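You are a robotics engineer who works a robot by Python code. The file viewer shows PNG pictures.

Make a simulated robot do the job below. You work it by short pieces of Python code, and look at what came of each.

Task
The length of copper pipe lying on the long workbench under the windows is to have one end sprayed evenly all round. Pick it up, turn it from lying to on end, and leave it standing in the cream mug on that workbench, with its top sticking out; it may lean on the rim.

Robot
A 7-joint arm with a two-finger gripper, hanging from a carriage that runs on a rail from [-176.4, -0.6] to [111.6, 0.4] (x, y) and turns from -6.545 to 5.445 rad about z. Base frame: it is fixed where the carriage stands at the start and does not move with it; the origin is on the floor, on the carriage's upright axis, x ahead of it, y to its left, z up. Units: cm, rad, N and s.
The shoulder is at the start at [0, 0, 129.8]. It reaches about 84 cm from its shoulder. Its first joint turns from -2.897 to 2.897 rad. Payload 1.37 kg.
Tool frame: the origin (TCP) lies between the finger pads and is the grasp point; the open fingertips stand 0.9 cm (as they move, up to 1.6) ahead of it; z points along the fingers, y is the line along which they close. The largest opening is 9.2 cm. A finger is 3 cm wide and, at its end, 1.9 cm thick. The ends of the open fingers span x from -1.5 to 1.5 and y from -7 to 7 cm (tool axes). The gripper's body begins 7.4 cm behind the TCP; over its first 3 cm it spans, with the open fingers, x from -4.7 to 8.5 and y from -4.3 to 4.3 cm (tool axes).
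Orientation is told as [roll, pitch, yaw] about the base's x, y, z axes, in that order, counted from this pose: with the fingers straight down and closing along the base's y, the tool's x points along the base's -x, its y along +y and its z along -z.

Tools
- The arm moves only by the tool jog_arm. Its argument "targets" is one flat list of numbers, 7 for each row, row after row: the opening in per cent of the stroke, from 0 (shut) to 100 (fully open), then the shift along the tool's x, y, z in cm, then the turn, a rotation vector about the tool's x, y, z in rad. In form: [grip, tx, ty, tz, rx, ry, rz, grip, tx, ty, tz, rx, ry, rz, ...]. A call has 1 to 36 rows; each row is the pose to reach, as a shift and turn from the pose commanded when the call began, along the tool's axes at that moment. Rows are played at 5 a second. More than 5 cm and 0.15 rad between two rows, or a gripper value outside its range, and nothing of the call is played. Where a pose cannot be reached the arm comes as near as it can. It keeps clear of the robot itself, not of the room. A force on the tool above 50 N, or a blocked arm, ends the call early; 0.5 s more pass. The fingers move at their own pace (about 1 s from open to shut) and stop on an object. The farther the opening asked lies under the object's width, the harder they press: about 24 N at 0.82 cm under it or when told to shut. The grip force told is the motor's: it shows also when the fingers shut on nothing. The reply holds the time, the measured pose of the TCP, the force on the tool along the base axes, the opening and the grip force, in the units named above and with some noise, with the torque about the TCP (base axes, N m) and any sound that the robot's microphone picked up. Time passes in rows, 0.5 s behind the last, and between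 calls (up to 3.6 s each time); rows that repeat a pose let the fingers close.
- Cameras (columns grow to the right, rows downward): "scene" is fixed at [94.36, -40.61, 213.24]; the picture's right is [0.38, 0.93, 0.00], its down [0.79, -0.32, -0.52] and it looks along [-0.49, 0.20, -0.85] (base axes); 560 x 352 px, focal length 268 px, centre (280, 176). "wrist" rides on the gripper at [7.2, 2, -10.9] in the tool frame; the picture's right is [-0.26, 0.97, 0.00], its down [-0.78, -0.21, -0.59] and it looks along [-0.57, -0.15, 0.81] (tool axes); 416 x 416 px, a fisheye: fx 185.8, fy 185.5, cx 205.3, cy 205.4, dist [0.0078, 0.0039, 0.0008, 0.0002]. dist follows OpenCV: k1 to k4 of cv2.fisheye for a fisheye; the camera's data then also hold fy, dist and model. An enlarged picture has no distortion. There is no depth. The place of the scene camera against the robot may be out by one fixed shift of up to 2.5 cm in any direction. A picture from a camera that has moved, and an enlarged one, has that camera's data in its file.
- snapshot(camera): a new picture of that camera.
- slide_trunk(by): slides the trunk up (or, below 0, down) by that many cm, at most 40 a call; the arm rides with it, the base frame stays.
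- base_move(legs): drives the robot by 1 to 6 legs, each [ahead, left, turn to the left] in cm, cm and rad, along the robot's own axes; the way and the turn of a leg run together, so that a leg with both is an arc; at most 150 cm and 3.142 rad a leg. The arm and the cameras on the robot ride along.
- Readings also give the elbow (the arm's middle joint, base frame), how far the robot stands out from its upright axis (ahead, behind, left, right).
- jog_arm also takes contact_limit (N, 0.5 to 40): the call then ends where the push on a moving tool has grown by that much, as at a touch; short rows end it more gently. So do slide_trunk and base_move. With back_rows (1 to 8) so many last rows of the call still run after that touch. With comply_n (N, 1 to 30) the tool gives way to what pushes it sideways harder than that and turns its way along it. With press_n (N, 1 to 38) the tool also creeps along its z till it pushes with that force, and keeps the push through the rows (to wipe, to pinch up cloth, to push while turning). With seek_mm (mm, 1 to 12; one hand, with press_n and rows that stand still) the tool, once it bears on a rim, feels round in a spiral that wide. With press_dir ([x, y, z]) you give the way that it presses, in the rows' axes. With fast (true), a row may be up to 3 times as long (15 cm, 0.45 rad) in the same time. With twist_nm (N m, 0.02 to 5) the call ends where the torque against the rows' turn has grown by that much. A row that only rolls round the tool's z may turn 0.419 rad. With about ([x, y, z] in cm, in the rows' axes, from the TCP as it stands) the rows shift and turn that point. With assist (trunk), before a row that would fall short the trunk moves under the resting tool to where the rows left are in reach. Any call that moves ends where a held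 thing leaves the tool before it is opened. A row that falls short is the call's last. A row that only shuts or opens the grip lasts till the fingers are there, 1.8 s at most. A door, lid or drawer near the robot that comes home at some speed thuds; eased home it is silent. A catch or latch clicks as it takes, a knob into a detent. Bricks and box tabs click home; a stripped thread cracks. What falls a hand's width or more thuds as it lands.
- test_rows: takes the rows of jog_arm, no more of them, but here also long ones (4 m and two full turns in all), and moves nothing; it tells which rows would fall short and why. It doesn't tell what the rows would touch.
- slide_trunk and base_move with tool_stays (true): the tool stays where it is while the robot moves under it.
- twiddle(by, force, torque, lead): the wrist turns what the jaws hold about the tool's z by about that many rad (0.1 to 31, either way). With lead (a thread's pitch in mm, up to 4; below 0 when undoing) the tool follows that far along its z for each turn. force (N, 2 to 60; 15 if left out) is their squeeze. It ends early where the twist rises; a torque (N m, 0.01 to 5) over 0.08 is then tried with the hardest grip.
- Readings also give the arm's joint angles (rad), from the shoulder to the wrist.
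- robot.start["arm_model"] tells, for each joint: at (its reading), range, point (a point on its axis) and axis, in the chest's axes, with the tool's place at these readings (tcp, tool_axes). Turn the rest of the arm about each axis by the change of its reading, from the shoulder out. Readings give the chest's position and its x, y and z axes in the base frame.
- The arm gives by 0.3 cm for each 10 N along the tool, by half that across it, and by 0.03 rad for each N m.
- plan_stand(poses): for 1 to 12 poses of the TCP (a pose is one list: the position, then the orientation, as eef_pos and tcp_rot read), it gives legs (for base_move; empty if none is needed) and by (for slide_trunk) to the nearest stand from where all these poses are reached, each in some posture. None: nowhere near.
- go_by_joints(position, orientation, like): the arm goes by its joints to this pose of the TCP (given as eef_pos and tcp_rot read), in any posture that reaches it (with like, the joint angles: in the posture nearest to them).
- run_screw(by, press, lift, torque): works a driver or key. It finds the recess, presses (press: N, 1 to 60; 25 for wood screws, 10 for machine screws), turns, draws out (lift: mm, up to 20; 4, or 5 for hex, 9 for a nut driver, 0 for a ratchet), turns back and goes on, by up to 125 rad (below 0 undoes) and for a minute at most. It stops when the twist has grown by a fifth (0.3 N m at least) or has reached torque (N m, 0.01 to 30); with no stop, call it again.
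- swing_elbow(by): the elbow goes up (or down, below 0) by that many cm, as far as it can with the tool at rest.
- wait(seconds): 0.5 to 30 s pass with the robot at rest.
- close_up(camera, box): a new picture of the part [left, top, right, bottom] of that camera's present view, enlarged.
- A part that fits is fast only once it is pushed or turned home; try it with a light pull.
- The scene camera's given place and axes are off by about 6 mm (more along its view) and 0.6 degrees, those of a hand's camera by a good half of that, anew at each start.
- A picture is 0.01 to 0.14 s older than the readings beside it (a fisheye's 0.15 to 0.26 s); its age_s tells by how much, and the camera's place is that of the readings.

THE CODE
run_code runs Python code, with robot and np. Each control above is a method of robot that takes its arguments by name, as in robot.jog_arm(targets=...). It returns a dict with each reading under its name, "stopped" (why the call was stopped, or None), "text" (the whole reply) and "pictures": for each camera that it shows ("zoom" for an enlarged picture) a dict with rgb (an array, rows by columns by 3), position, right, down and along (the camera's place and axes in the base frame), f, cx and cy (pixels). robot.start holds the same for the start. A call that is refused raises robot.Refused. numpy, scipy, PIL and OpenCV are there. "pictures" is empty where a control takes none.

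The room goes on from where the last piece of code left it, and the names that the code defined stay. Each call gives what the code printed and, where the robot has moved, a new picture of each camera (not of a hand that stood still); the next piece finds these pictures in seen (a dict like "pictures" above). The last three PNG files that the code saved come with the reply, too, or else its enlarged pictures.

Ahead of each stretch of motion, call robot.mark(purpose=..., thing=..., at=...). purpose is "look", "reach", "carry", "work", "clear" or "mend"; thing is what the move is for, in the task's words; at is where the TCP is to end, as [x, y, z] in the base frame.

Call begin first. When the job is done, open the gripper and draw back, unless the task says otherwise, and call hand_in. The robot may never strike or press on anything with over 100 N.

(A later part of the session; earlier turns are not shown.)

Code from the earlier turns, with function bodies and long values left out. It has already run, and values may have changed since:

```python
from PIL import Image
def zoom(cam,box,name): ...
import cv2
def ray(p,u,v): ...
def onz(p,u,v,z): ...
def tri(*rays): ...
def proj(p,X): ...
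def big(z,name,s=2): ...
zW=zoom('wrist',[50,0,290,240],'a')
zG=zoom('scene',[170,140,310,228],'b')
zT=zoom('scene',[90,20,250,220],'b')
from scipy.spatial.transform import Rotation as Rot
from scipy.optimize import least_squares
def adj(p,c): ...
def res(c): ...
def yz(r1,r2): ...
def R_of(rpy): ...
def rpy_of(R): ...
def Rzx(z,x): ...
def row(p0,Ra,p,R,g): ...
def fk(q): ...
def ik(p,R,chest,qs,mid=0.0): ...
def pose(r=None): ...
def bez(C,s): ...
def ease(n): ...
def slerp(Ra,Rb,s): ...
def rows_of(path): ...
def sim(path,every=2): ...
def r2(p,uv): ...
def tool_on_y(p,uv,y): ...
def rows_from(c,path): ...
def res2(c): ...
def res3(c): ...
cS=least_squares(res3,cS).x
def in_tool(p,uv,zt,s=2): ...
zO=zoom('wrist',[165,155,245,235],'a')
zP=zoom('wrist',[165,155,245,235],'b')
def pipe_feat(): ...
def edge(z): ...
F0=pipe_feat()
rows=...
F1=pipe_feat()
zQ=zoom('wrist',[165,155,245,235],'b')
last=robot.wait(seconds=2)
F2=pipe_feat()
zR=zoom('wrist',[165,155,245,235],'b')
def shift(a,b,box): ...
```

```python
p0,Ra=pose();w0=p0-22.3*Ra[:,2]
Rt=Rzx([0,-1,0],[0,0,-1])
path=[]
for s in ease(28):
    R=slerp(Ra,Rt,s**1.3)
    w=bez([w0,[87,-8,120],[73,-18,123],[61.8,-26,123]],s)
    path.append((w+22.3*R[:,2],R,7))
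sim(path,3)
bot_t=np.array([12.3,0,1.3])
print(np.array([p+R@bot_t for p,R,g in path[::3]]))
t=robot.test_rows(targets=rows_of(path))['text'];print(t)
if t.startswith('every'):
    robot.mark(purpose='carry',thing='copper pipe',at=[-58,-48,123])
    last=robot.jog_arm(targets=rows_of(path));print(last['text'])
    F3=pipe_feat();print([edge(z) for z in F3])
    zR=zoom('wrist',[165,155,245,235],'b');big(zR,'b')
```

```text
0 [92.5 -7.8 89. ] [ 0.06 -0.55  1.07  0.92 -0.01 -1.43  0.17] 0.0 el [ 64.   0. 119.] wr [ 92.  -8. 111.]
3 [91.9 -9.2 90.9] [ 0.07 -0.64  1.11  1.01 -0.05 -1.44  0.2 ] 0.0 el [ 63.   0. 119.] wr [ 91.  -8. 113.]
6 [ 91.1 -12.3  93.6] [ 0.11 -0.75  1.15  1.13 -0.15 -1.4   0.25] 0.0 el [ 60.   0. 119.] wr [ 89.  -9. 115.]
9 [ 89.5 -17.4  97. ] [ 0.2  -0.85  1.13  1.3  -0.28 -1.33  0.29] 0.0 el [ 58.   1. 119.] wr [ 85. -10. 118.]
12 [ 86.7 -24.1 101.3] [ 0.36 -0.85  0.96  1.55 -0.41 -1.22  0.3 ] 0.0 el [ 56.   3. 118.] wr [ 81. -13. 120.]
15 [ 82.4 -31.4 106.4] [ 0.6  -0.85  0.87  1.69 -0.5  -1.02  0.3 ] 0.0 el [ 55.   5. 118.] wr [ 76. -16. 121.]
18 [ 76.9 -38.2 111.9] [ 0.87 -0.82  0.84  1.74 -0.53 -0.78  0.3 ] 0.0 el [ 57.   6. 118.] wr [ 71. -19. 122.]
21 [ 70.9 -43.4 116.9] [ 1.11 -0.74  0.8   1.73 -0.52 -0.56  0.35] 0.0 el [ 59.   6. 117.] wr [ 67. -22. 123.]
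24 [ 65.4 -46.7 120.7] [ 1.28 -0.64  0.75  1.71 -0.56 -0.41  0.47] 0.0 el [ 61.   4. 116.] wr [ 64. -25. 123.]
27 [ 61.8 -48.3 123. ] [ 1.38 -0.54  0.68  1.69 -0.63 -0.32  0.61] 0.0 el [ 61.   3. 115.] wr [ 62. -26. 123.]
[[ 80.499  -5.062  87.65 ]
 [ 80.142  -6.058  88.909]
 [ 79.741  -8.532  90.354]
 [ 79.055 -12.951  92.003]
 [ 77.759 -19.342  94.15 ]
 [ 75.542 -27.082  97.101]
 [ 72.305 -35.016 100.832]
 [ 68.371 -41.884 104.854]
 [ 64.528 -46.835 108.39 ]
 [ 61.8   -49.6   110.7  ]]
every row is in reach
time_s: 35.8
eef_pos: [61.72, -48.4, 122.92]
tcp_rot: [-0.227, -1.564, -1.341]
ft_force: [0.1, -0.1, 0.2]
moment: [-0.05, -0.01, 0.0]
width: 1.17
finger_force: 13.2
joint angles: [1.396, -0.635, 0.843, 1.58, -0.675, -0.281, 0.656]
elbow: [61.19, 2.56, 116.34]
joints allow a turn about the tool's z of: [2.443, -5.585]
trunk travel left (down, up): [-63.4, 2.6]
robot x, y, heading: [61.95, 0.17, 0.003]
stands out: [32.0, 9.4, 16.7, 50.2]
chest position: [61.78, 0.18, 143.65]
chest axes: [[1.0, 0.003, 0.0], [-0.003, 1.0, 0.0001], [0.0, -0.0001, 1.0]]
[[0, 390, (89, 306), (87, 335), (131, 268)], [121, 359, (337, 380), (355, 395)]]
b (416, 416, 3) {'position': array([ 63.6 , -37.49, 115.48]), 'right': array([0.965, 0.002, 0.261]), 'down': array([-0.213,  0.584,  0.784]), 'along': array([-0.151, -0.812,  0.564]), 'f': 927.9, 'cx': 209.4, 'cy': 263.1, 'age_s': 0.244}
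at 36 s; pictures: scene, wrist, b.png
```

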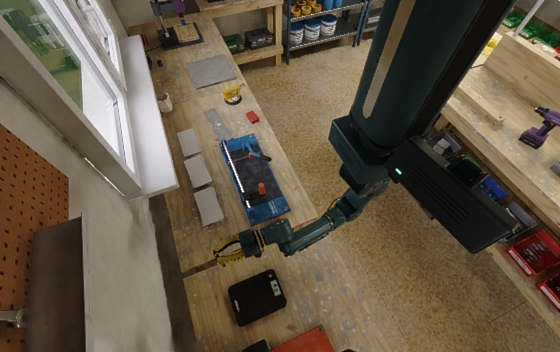

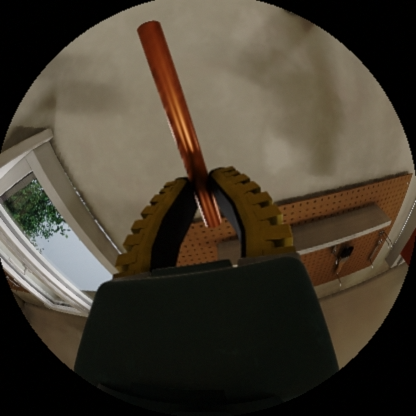

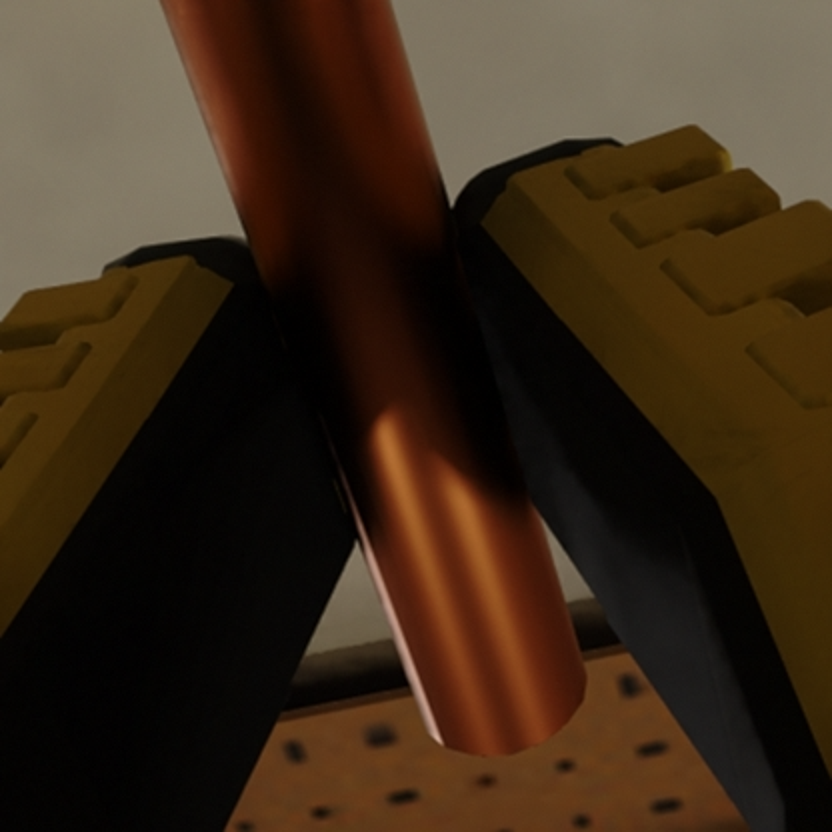

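```python
W9=seen['wrist']
z18=zoom('wrist',[10,110,70,170],'a');big(z18,'a')
z19=zoom('scene',[205,165,385,278],'b');big(z19,'b')
print('lever end',tri(r2(zW,(762,605)),r2(adj(zG,cS),(795,155))))
print(fk(np.array(last['joint angles']))[2]+last['chest position'])
z20=zoom('wrist',[0,150,130,320],'c');big(z20,'c')
```

```text
a (416, 416, 3) {'position': array([ 63.6 , -37.49, 115.48]), 'right': array([0.965, 0.002, 0.261]), 'down': array([-0.213,  0.584,  0.784]), 'along': array([-0.151, -0.812,  0.564]), 'f': 217.9, 'cx': 467.0, 'cy': 467.0, 'age_s': 0.244}
b (352, 560, 3) {'position': array([ 94.36, -40.61, 213.24]), 'right': array([0.377, 0.926, 0.   ]), 'down': array([ 0.789, -0.321, -0.524]), 'along': array([-0.485,  0.197, -0.852]), 'f': 833.1, 'cx': 233.3, 'cy': 34.4, 'age_s': 0.026}
lever end (array([ 21.379, -15.287, 107.375]), [0.07, 0.07])
[[ 61.78    0.18  153.48 ]
 [ 61.78    0.18  143.65 ]
 [ 60.173   9.288 131.106]
 [ 61.323   2.739 116.573]
 [ 63.04   -6.962 115.16 ]
 [ 61.615 -26.032 123.114]
 [ 61.62  -33.032 123.085]]
c (416, 416, 3) {'position': array([ 63.6 , -37.49, 115.48]), 'right': array([0.965, 0.002, 0.261]), 'down': array([-0.213,  0.584,  0.784]), 'along': array([-0.151, -0.812,  0.564]), 'f': 97.0, 'cx': 207.8, 'cy': 207.8, 'age_s': 0.244}
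at 36 s; pictures: a.png, b.png, c.png
```

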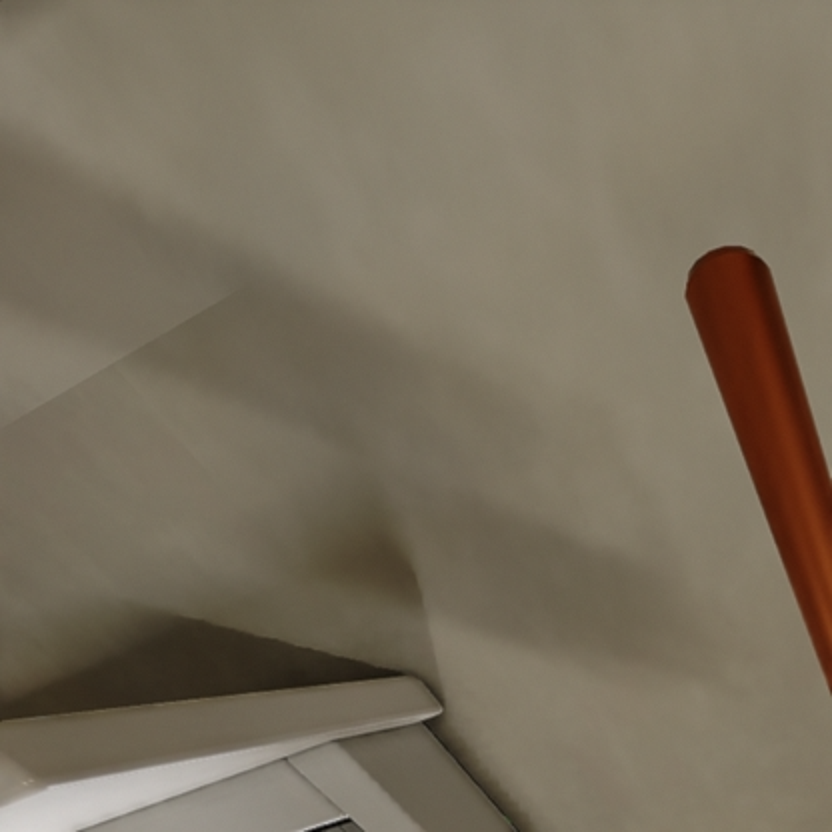

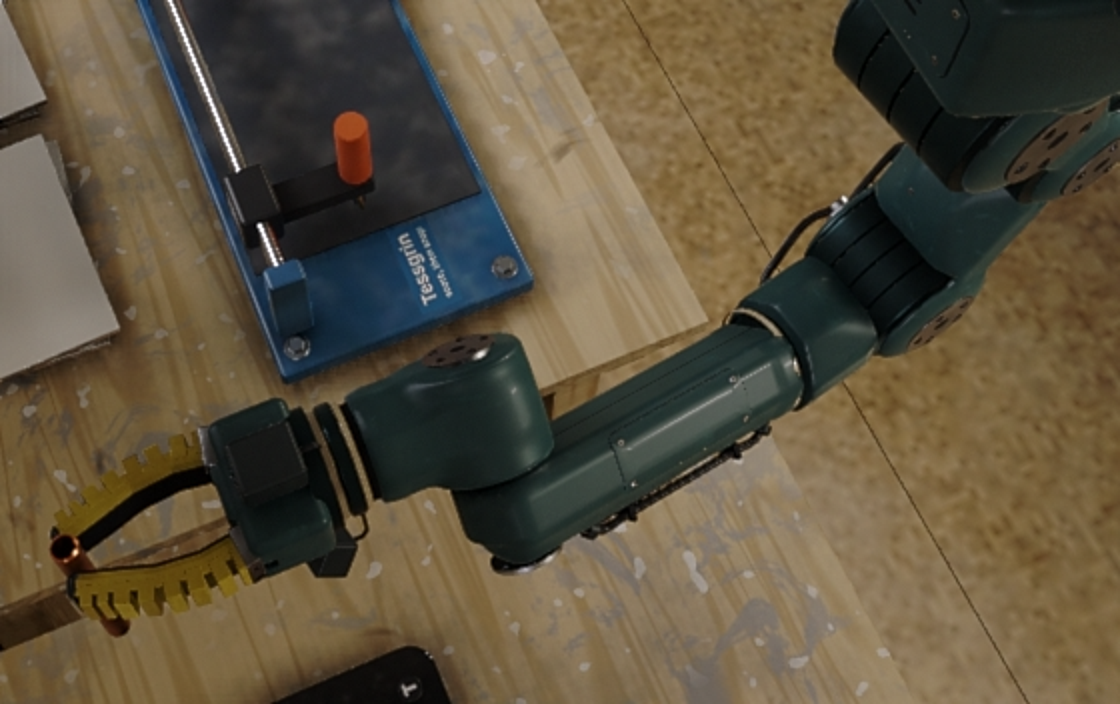

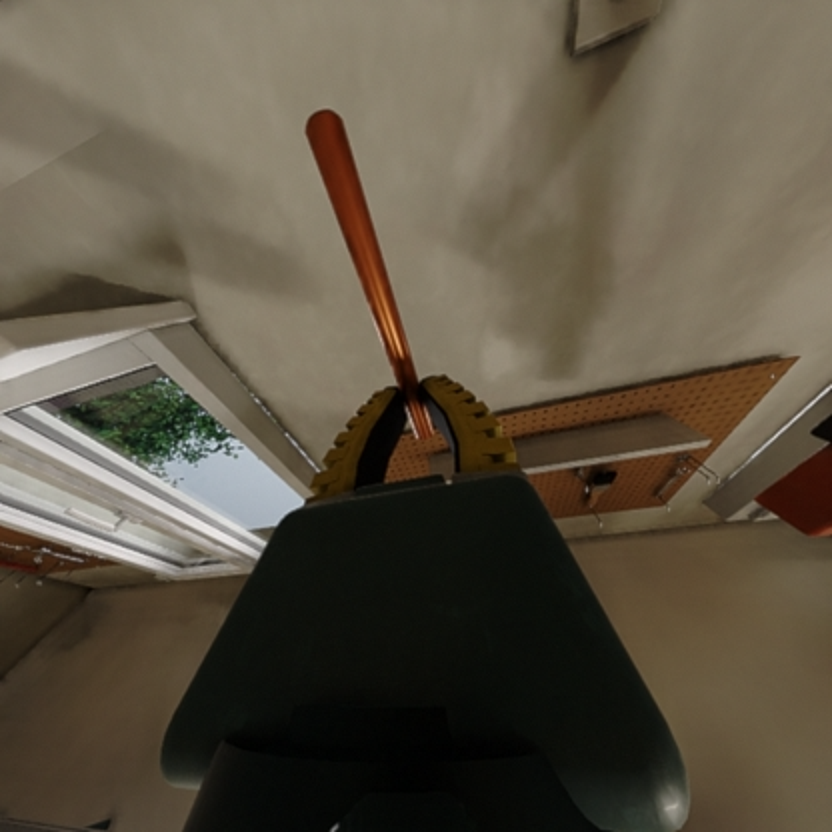

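```python
for uv in [(785,614),(760,612),(738,602)]:
    o,d=r2(zW,uv);print(o+d*35.6)
print('sill corner',tri(r2(z18,(22,790)),r2(adj(zT,cS),(584,580))),'wall',tri(r2(z18,(441,711)),r2(adj(zT,cS),(405,637))))
```

```text
[ 21.211 -14.688 107.905]
[ 21.86  -15.576 107.667]
[ 22.169 -16.12  106.998]
sill corner (array([ 20.415, -58.248, 110.499]), [0.02, 0.02]) wall (array([ 20.194, -79.763, 110.46 ]), [0.23, 0.23])
at 36 s; pictures: none, as the robot has not moved
```

```python
robot.mark(purpose='carry',thing='copper pipe',at=[-52,-48.4,123])
last=robot.base_move(legs=[[-114.3,0,0]]);print(last['text'])
zR=zoom('wrist',[165,155,245,235],'b');big(zR,'b')
z21=zoom('scene',[130,45,270,133],'a');big(z21,'a')
zD=zoom('scene',[143,86,191,116],'c');big(zD,'c')
```

```text
time_s: 41.6
eef_pos: [-52.31, -48.56, 122.93]
tcp_rot: [-0.257, -1.564, -1.337]
ft_force: [-0.4, 0.4, -0.7]
moment: [0.01, 0.0, 0.01]
width: 1.17
finger_force: 12.9
joint angles: [1.395, -0.635, 0.843, 1.58, -0.679, -0.283, 0.658]
elbow: [-51.53, 2.34, 116.41]
trunk travel left (down, up): [-63.4, 2.6]
robot x, y, heading: [-51.05, -0.16, -0.024]
stands out: [32.0, 9.4, 16.7, 50.2]
chest position: [-50.98, -0.16, 143.55]
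chest axes: [[0.9997, -0.0237, 0.0], [0.0237, 0.9997, 0.0], [0.0, 0.0, 1.0]]
b (416, 416, 3) {'position': array([-50.07, -37.73, 115.51]), 'right': array([ 0.965, -0.024,  0.261]), 'down': array([-0.197,  0.589,  0.784]), 'along': array([-0.172, -0.808,  0.564]), 'f': 927.9, 'cx': 209.4, 'cy': 263.1, 'age_s': 0.228}
a (352, 560, 3) {'position': array([ 94.36, -40.61, 213.24]), 'right': array([0.377, 0.926, 0.   ]), 'down': array([ 0.789, -0.321, -0.524]), 'along': array([-0.485,  0.197, -0.852]), 'f': 1071.2, 'cx': 600.0, 'cy': 524.0, 'age_s': 0.043}
c (352, 560, 3) {'position': array([ 94.36, -40.61, 213.24]), 'right': array([0.377, 0.926, 0.   ]), 'down': array([ 0.789, -0.321, -0.524]), 'along': array([-0.485,  0.197, -0.852]), 'f': 3124.3, 'cx': 1598.3, 'cy': 1051.0, 'age_s': 0.043}
at 42 s; pictures: scene, wrist, b.png, a.png, c.png
```

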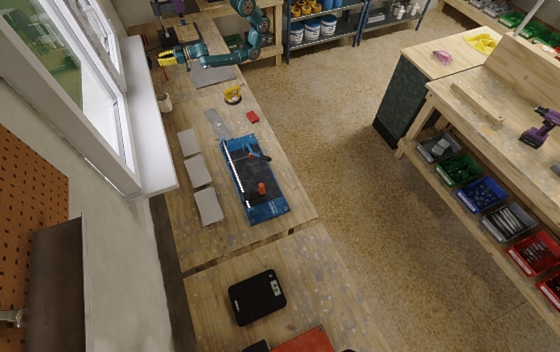

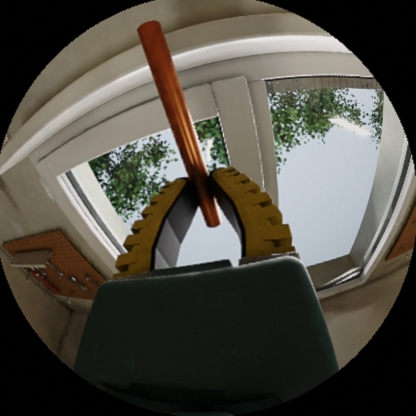

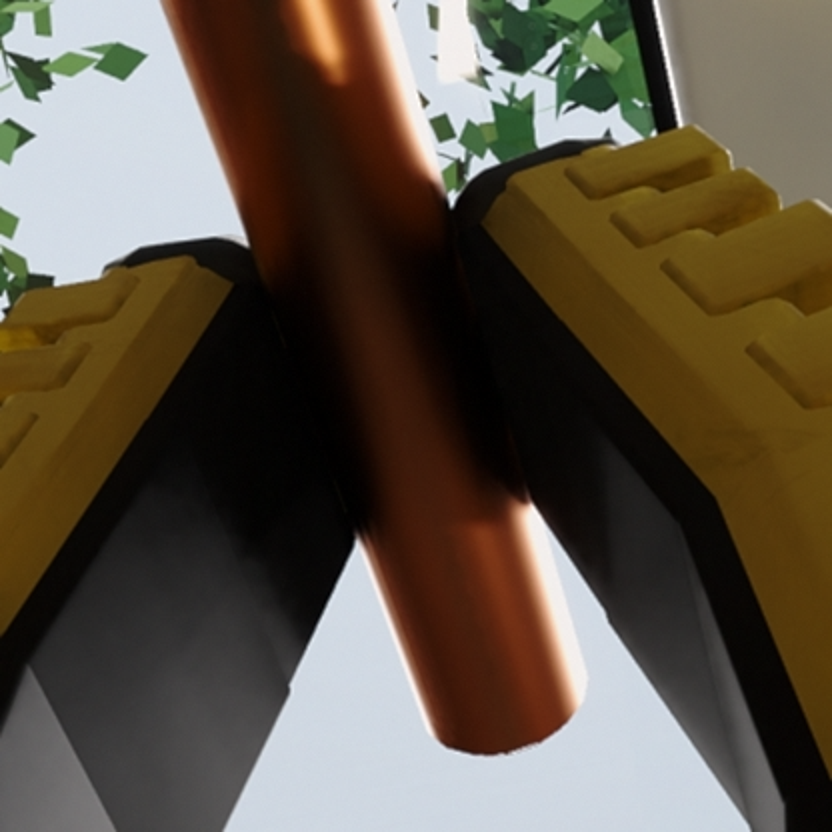

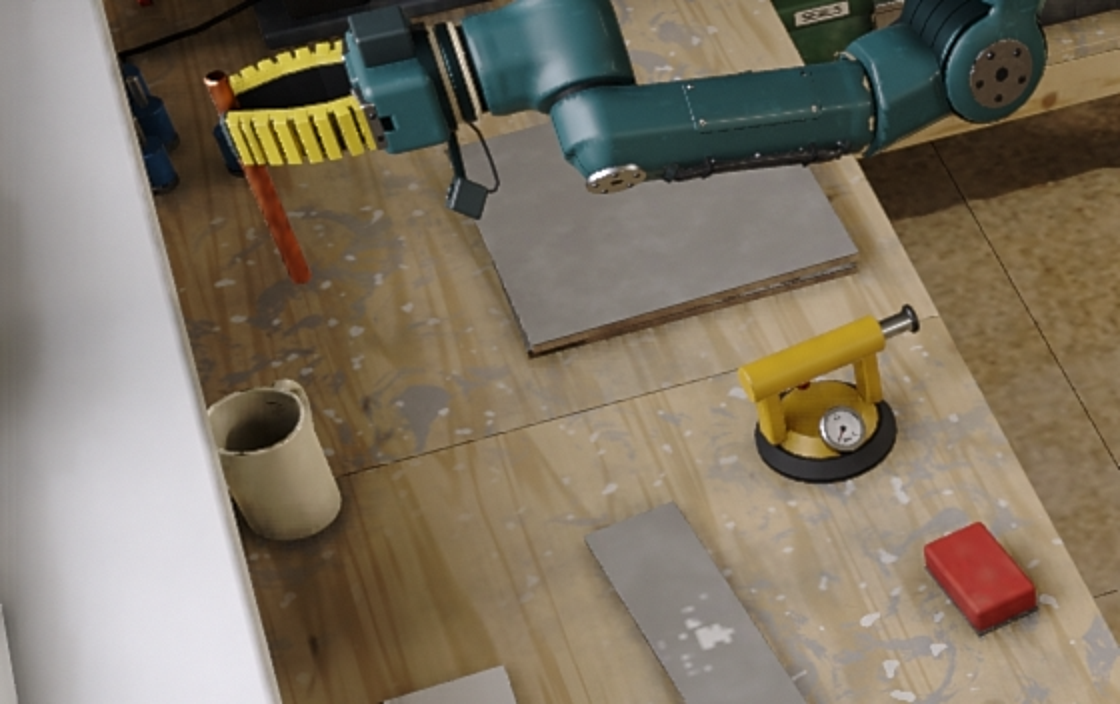

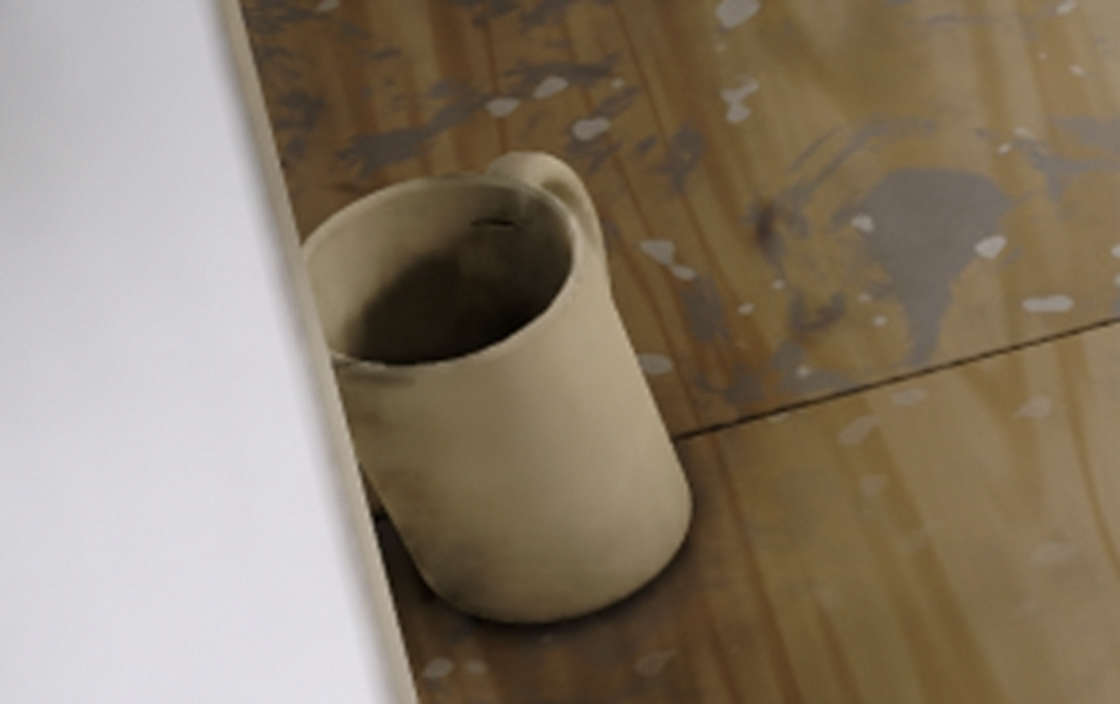

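```python
W10=seen['wrist'];p0,Ra=pose()
top_t=np.array([-3.35,0,1.15]);bot_t=np.array([12.35,0,1.15])
K3=[(p0+Ra@top_t,z21,(216,78)),(p0+Ra@bot_t,z21,(298,277)),(np.array([61.72,-48.4,122.92])+Rt@top_t,z19,(65,547))]
for X,b,ub in K3: print(proj(adj(b,cS),X)*2,ub)
def res4(c):
    r=list(res3(c))
    for X,b,ub in K3:
        o,d=r2(adj(b,c),ub);r+=list(np.cross(X-o,d)/0.25)
    return np.array(r)
cS=least_squares(res4,cS).x;print(cS,np.round(res4(cS),1))
def circ(pts,z,cam):
    X=np.array([onz(cam,a/2,b/2,z)[:2] for a,b in pts])
    s=least_squares(lambda c:np.linalg.norm(X-c[:2],axis=1)-c[2],np.r_[X.mean(0)-[1,0],3.5]);return s.x
rim=[(340,355),(400,364),(470,354),(530,322),(567,275),(572,240),(550,203),(500,184),(430,184),(360,208),(314,248)]
foot=[(440,598),(480,618),(530,624),(590,612),(650,578),(685,538),(692,505)]
print('foot',circ(foot,86.0,adj(zD,cS)))
for z in (94,95,96): print('rim',z,circ(rim,z,adj(zD,cS)))
z22=zoom('wrist',[170,0,260,50],'a');big(z22,'a')
print(proj(z22,[[-58,-61,95],[-58,-58.2,110.6],[-58,-58.2,107.4]])*2)
```

```text
[[205.749  70.925]] (216, 78)
[[293.007 270.054]] (298, 277)
[[ 54.669 555.823]] (65, 547)
[-1.843  0.514 -1.355  0.008  0.009 -0.011] [ 0.1 -0.2 -0.1  0.1 -0.4 -0.1  0.4 -0.2 -0.1 -0.3 -0.2 -0.1 -0.1 -0.1
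 -0.  -0.2 -0.1 -0.  -0.2 -0.  -0.   0.7 -0.1  0.9  1.2  0.5 -1.1 -0.1
 -1.1 -0.8 -0.8  0.7  0.3 -0.8 -0.3 -1.2  0.3 -0.9  1.   1.2 -1.3  0.3
 -0.9 -0.3 -0.2 -0.9  0.4  1.2  0.1 -0.4]
foot [-57.855 -57.6     3.827]
rim 94 [-59.38  -57.723   3.658]
rim 95 [-58.091 -57.574   3.627]
rim 96 [-56.803 -57.424   3.596]
a (416, 416, 3) {'position': array([-50.07, -37.73, 115.51]), 'right': array([ 0.965, -0.024,  0.261]), 'down': array([-0.197,  0.589,  0.784]), 'along': array([-0.172, -0.808,  0.564]), 'f': 167.7, 'cx': 56.1, 'cy': 359.5, 'age_s': 0.228}
[[-372.292 -380.591]
 [ -74.753  401.23 ]
 [-121.007  295.153]]
at 42 s; pictures: a.png
```

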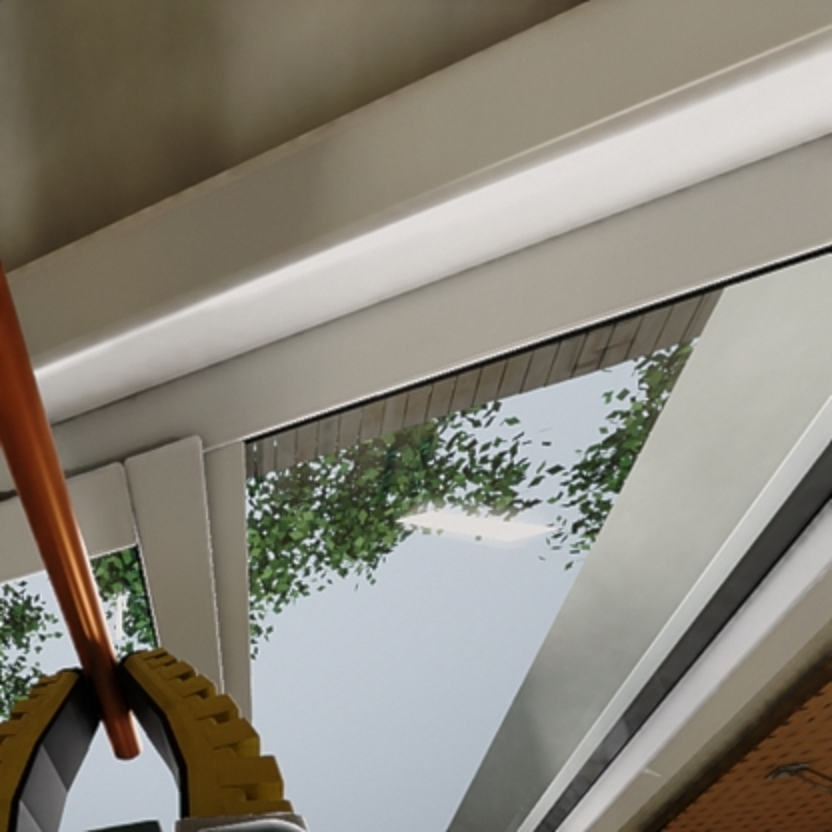

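```python
c21=adj(z21,cS)
sc=circ([(757,450),(775,472),(815,483),(860,474),(888,452),(896,425)],85.7,c21);print('suction',sc)
o,d=r2(c21,(741,368));print('handle top',o+d*(sc[0]+0.5-o[0])/d[0])
def hand(beta,yaw=-0.016):
    b=np.radians(beta);return Rzx([yaw*np.cos(b),-np.cos(b),np.sin(b)],[0,0,-1])
Rm=hand(8);p0,Ra=pose();b0=p0+Ra@bot_t
b1=np.array([-57.9,-56.4,97.4])
path=[]
for s in ease(14):
    R=slerp(Ra,Rm,s);b=bez([b0,[-55.5,-51,106],[-57.9,-55.6,101],b1],s);path.append((b-R@bot_t,R,7))
down=[(np.array([-57.9,-56.6,z])-Rm@bot_t,Rm,7) for z in (95,92,89,86)]
sim(path+down,1)
print(robot.test_rows(targets=rows_of(path+down))['text'])
```

```text
suction [-49.896 -14.432   5.981]
handle top [-49.396 -20.291  94.894]
0 [-52.6 -48.7 122.5] [ 1.43 -0.63  0.83  1.57 -0.67 -0.26  0.66] 0.0 el [-51.   3. 116.] wr [-52. -26. 122.]
1 [-53.1 -48.8 121.7] [ 1.45 -0.61  0.8   1.56 -0.69 -0.22  0.67] 0.0 el [-51.   2. 116.] wr [-53. -27. 122.]
2 [-53.7 -49.1 120.8] [ 1.48 -0.58  0.75  1.55 -0.7  -0.17  0.69] 0.0 el [-51.   2. 116.] wr [-53. -27. 120.]
3 [-54.3 -49.5 119.7] [ 1.51 -0.52  0.67  1.54 -0.73 -0.12  0.72] 0.0 el [-51.   2. 115.] wr [-54. -27. 119.]
4 [-55.  -50.  118.5] [ 1.54 -0.44  0.54  1.56 -0.77 -0.07  0.77] 0.0 el [-51.   1. 114.] wr [-55. -28. 118.]
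5 [-55.7 -50.6 117.2] [ 1.57 -0.3   0.31  1.62 -0.81 -0.02  0.81] 0.0 el [-51.   1. 113.] wr [-55. -28. 116.]
6 [-56.3 -51.3 115.9] [ 1.59 -0.02 -0.19  1.84 -0.75  0.    0.75] 0.1 el [-51.  -0. 112.] wr [-56. -29. 114.]
7 [-56.8 -51.9 114.6] [ 1.58  0.   -0.2   1.85 -0.38 -0.    0.38] 0.42 el [-51.  -1. 112.] wr [-57. -30. 113.]
8 [-57.2 -52.4 113.3] [ 1.58 -0.01 -0.16  1.83 -0.    0.    0.  ] 0.39 el [-51.  -1. 112.] wr [-57. -30. 111.]
9 [-57.5 -52.9 112.2] [ 1.58 -0.17  0.18  1.63  0.27  0.03 -0.27] 0.0 el [-51.  -1. 113.] wr [-57. -31. 110.]
10 [-57.7 -53.2 111.3] [ 1.58 -0.12  0.13  1.56  0.06  0.12 -0.06] 0.0 el [-51.  -2. 113.] wr [-57. -31. 109.]
11 [-57.8 -53.4 110.5] [ 1.58 -0.09  0.11  1.51  0.02  0.17 -0.02] 0.0 el [-51.  -2. 113.] wr [-57. -31. 108.]
12 [-57.8 -53.5 109.9] [ 1.59 -0.08  0.1   1.48  0.01  0.21 -0.01] 0.0 el [-51.  -3. 112.] wr [-57. -31. 107.]
13 [-57.9 -53.5 109.5] [ 1.59 -0.07  0.09  1.46  0.    0.23 -0.  ] 0.0 el [-51.  -3. 112.] wr [-58. -31. 106.]
14 [-57.9 -53.7 107.1] [ 1.59 -0.02  0.05  1.37  0.    0.31 -0.  ] 0.0 el [-51.  -4. 112.] wr [-58. -32. 104.]
15 [-57.9 -53.7 104.1] [ 1.59  0.04 -0.    1.25  0.    0.42 -0.  ] 0.0 el [-51.  -5. 113.] wr [-58. -32. 101.]
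16 [-57.9 -53.7 101.1] [ 1.59  0.12 -0.06  1.1   0.    0.55 -0.  ] 0.0 el [-51.  -6. 113.] wr [-58. -32.  98.]
17 [-57.9 -53.7  98.1] [ 1.59  0.23 -0.12  0.91  0.    0.69 -0.  ] 0.0 el [-51.  -9. 113.] wr [-58. -32.  95.]
would fall short: row 8, 9, 10, 11, 12 (row 8: the arm can't take that pose from this posture; short by 1.7 cm and 0.017 rad; another posture of the arm reaches the last pose; with assist the robot looks for a place from which the rows are in reach)
at 42 s; pictures: scene, wrist
```

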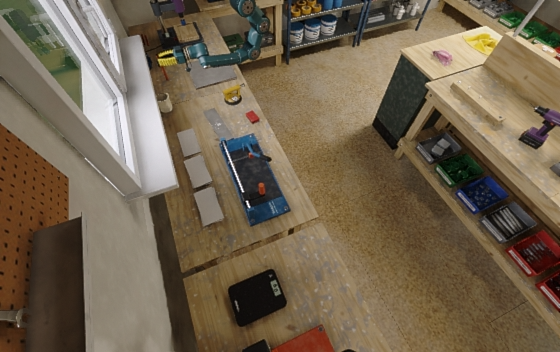

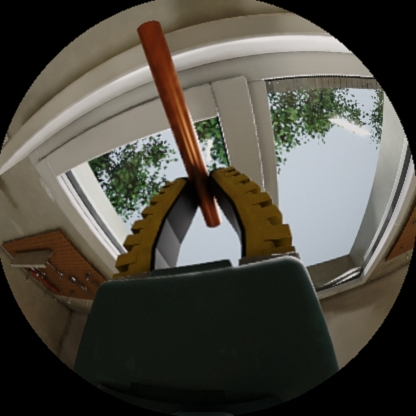

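```python
ch=np.array(last['chest position']);Rc=np.array(last['chest axes']).T
qa=np.array(last['joint angles'])
qb,e=ik(Rc.T@(b1-Rm@bot_t-ch),Rc.T@Rm,np.zeros(3),np.array([1.57,-0.4,0.7,1.1,0,0.3,0]));print(qb,e)
def fkw(q):
    a,B,_=fk(q);return ch+Rc@a,Rc@B
pa,Rqa=fkw(qa);print(pa-p0,Rot.from_matrix(Rqa@Ra.T).as_rotvec())
def sm(t): t=np.clip(t,0,1);return t*(2-t)
for k in (0.55,0.7):
    path=[]
    for s in ease(16):
        q=qa+(qb-qa)*s
        for j in (4,6): q[j]=qa[j]+(qb[j]-qa[j])*sm(s/k)
        p,R=fkw(q);path.append((p+(p0-pa)*(1-s),R,7))
    print(k,robot.test_rows(targets=rows_of(path+down))['text'])
    if k==0.55: path55=path;print(np.array([np.r_[p+R@bot_t,p] for p,R,g in path]))
```

```text
[ 1.563 -0.33   0.671  1.042  0.002  0.328 -0.002] 2.4308085037333696e-05
[ 0.055 -0.088 -0.013] [-0.001  0.    -0.001]
0.55 every row is in reach
[[-52.232 -49.891 109.653 -52.175 -48.91  122.017]
 [-52.064 -50.261 108.428 -52.01  -49.369 120.799]
 [-51.911 -50.742 107.053 -51.872 -49.882 119.427]
 [-51.845 -51.313 105.655 -51.835 -50.407 118.025]
 [-51.936 -51.943 104.32  -51.966 -50.917 116.681]
 [-52.23  -52.594 103.103 -52.301 -51.398 115.449]
 [-52.73  -53.229 102.038 -52.829 -51.835 114.363]
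 [-53.382 -53.823 101.153 -53.49  -52.221 113.452]
 [-54.091 -54.365 100.456 -54.19  -52.554 112.726]
 [-54.8   -54.85   99.825 -54.882 -52.836 112.064]
 [-55.488 -55.271  99.242 -55.55  -53.063 111.447]
 [-56.136 -55.625  98.717 -56.174 -53.239 110.889]
 [-56.721 -55.912  98.262 -56.735 -53.367 110.402]
 [-57.225 -56.134  97.885 -57.214 -53.455 109.996]
 [-57.624 -56.295  97.596 -57.593 -53.51  109.682]
 [-57.9   -56.398  97.4   -57.854 -53.541 109.47 ]]
0.7 every row is in reach
at 42 s; pictures: scene, wrist
```

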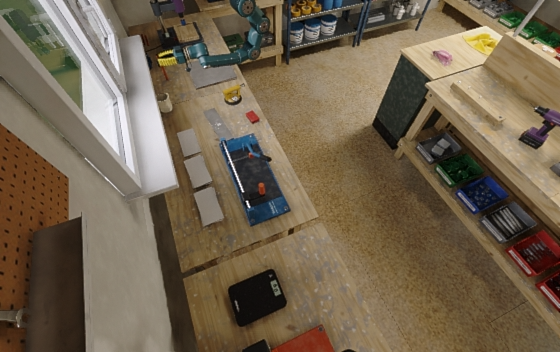

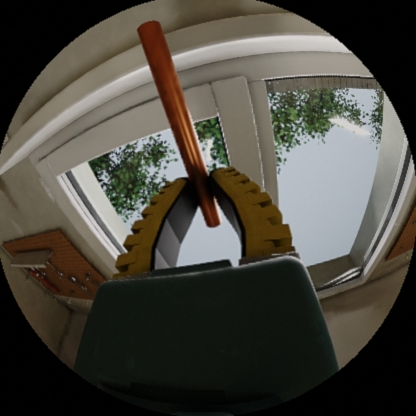

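```python
robot.mark(purpose='carry',thing='copper pipe',at=[-57.9,-53.7,98.4])
last=robot.jog_arm(targets=rows_of(path));print(last['text'])
cmd=(path[-1][0],path[-1][1])
z21=zoom('scene',[135,60,245,129],'a');big(z21,'a')
zD=zoom('scene',[135,78,199,118],'c');big(zD,'c')
z23=zoom('wrist',[122,10,177,65],'b');big(z23,'b')
```

```text
time_s: 45.1
eef_pos: [-57.91, -53.59, 109.4]
tcp_rot: [-3.128, -1.43, 1.539]
ft_force: [-0.5, 0.4, 0.1]
moment: [-0.01, -0.02, 0.02]
width: 1.17
finger_force: 13.4
joint angles: [1.559, -0.227, 0.431, 1.234, 0.024, 0.274, -0.028]
elbow: [-50.95, -3.25, 113.88]
joints allow a turn about the tool's z of: [2.967, -2.967]
trunk travel left (down, up): [-63.4, 2.6]
robot x, y, heading: [-51.07, -0.15, -0.024]
stands out: [32.0, 9.7, 9.4, 55.4]
chest position: [-51.01, -0.15, 143.55]
chest axes: [[0.9997, -0.0237, 0.0], [0.0237, 0.9997, 0.0001], [0.0, -0.0001, 1.0]]
a (352, 560, 3) {'position': array([ 94.36, -40.61, 213.24]), 'right': array([0.377, 0.926, 0.   ]), 'down': array([ 0.789, -0.321, -0.524]), 'along': array([-0.485,  0.197, -0.852]), 'f': 1363.3, 'cx': 738.2, 'cy': 590.9, 'age_s': 0.034}
c (352, 560, 3) {'position': array([ 94.36, -40.61, 213.24]), 'right': array([0.377, 0.926, 0.   ]), 'down': array([ 0.789, -0.321, -0.524]), 'along': array([-0.485,  0.197, -0.852]), 'f': 2343.2, 'cx': 1268.8, 'cy': 858.5, 'age_s': 0.034}
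b (416, 416, 3) {'position': array([-55.82, -43.92, 100.62]), 'right': array([0.966, 0.018, 0.259]), 'down': array([-0.198,  0.697,  0.69 ]), 'along': array([-0.168, -0.717,  0.676]), 'f': 212.9, 'cx': 456.3, 'cy': 456.3, 'age_s': 0.219}
at 45 s; pictures: scene, wrist, a.png, c.png, b.png
```

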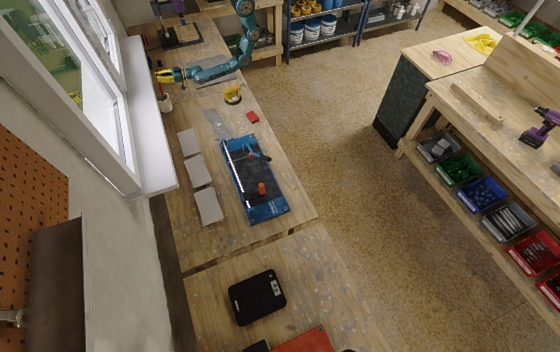

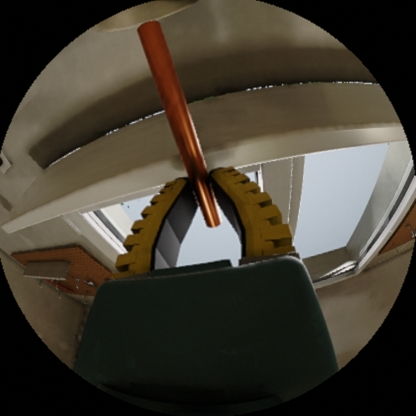

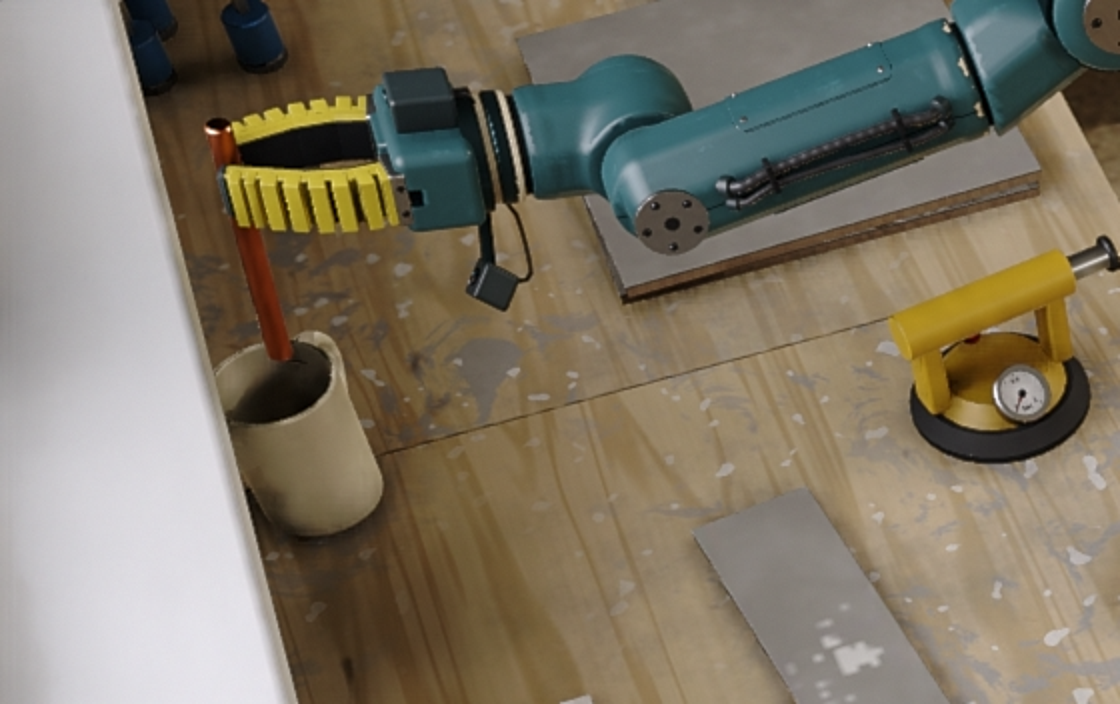

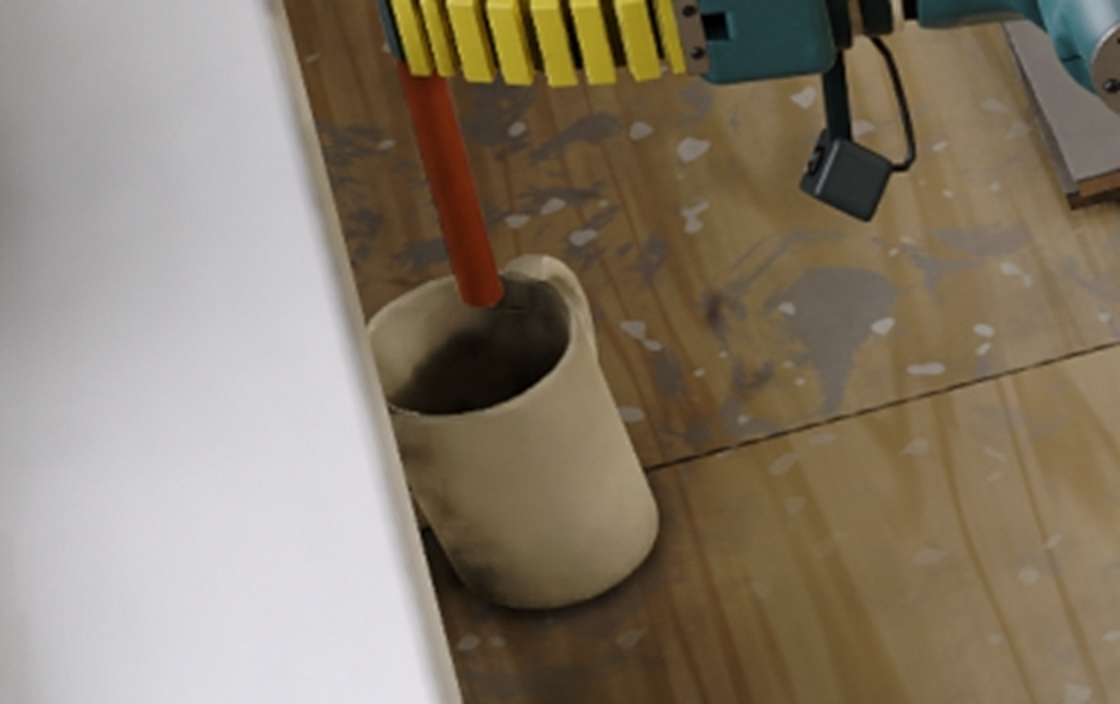

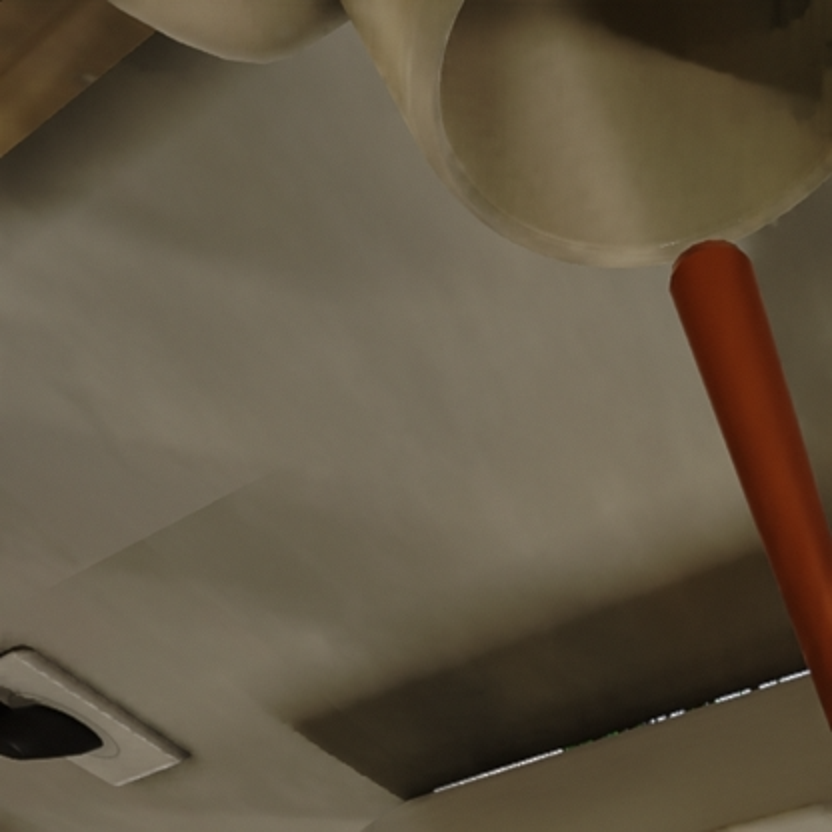

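```python
p0,Ra=pose()
rimw=[(463,3),(444,50),(440,100),(453,150),(490,198),(550,232),(620,246),(670,243),(780,200),(828,155)]
rims=[(392,406),(440,414),(490,407),(535,385),(565,350),(569,320),(552,290),(520,279),(440,281),(395,302),(372,326)]
for z in (94.5,95,95.5): print(z,circ(rimw,z,z23),circ(rims,z,adj(zD,cS)))
print('pipe bottom',p0+Ra@bot_t,tri(r2(z23,(711,274)),r2(adj(zD,cS),(483,295))))
```

```text
94.5 [-58.147 -60.287   4.275] [-58.799 -57.69    3.715]
95 [-57.957 -58.95    3.925] [-58.155 -57.615   3.699]
95.5 [-57.767 -57.613   3.576] [-57.51  -57.54    3.683]
pipe bottom [-57.986 -56.461  97.334] (array([-58.019, -56.316,  97.106]), [0.18, 0.18])
at 45 s; pictures: none, as the robot has not moved
```

```python
zs=list(np.arange(96.8,87.7,-0.5))+[87.45,87.2]+list(np.arange(87.0,85.45,-0.14))
path=[]
for z in zs:
    s=min(1,(97.4-z)/3);path.append((np.array([-57.9+0.25*s,-56.4-0.15*s,z])-Rm@bot_t,Rm,7))
print(len(path))
rows=rows_from(cmd,path)
t=robot.test_rows(targets=rows)['text'];print(t)
if t.startswith('every'):
    robot.mark(purpose='carry',thing='copper pipe',at=[-57.6,-53.7,98.4])
    last=robot.jog_arm(targets=rows,contact_limit=2.5);print(last['text'])
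    p0,Ra=pose();print('bottom',p0+Ra@bot_t)
    z21=zoom('scene',[135,60,245,129],'a');big(z21,'a')
    zD=zoom('scene',[140,80,204,120],'c');big(zD,'c')
```

```text
33
every row is in reach
time_s: 50.2
eef_pos: [-57.5, -53.67, 99.25]
tcp_rot: [-3.128, -1.429, 1.538]
ft_force: [-0.1, 0.1, 0.0]
moment: [-0.05, -0.01, 0.0]
width: 1.17
finger_force: 12.7
joint angles: [1.55, 0.065, 0.166, 0.824, 0.026, 0.658, -0.024]
elbow: [-51.22, -8.24, 113.81]
joints allow a turn about the tool's z of: [2.967, -2.967]
trunk travel left (down, up): [-63.4, 2.6]
robot x, y, heading: [-51.07, -0.15, -0.024]
stands out: [32.0, 9.5, 9.4, 55.6]
chest position: [-51.01, -0.16, 143.55]
chest axes: [[0.9997, -0.0237, 0.0], [0.0237, 0.9997, 0.0], [0.0, 0.0, 1.0]]
stopped in row 23: the force on the tool changed by as much as was asked; the commanded pose now lies on the row's line, as far along as the tool got
bottom [-57.579 -56.553  87.186]
a (352, 560, 3) {'position': array([ 94.36, -40.61, 213.24]), 'right': array([0.377, 0.926, 0.   ]), 'down': array([ 0.789, -0.321, -0.524]), 'along': array([-0.485,  0.197, -0.852]), 'f': 1363.3, 'cx': 738.2, 'cy': 590.9, 'age_s': 0.041}
c (352, 560, 3) {'position': array([ 94.36, -40.61, 213.24]), 'right': array([0.377, 0.926, 0.   ]), 'down': array([ 0.789, -0.321, -0.524]), 'along': array([-0.485,  0.197, -0.852]), 'f': 2343.2, 'cx': 1225.0, 'cy': 841.0, 'age_s': 0.041}
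at 50 s; pictures: scene, wrist, a.png, c.png
```

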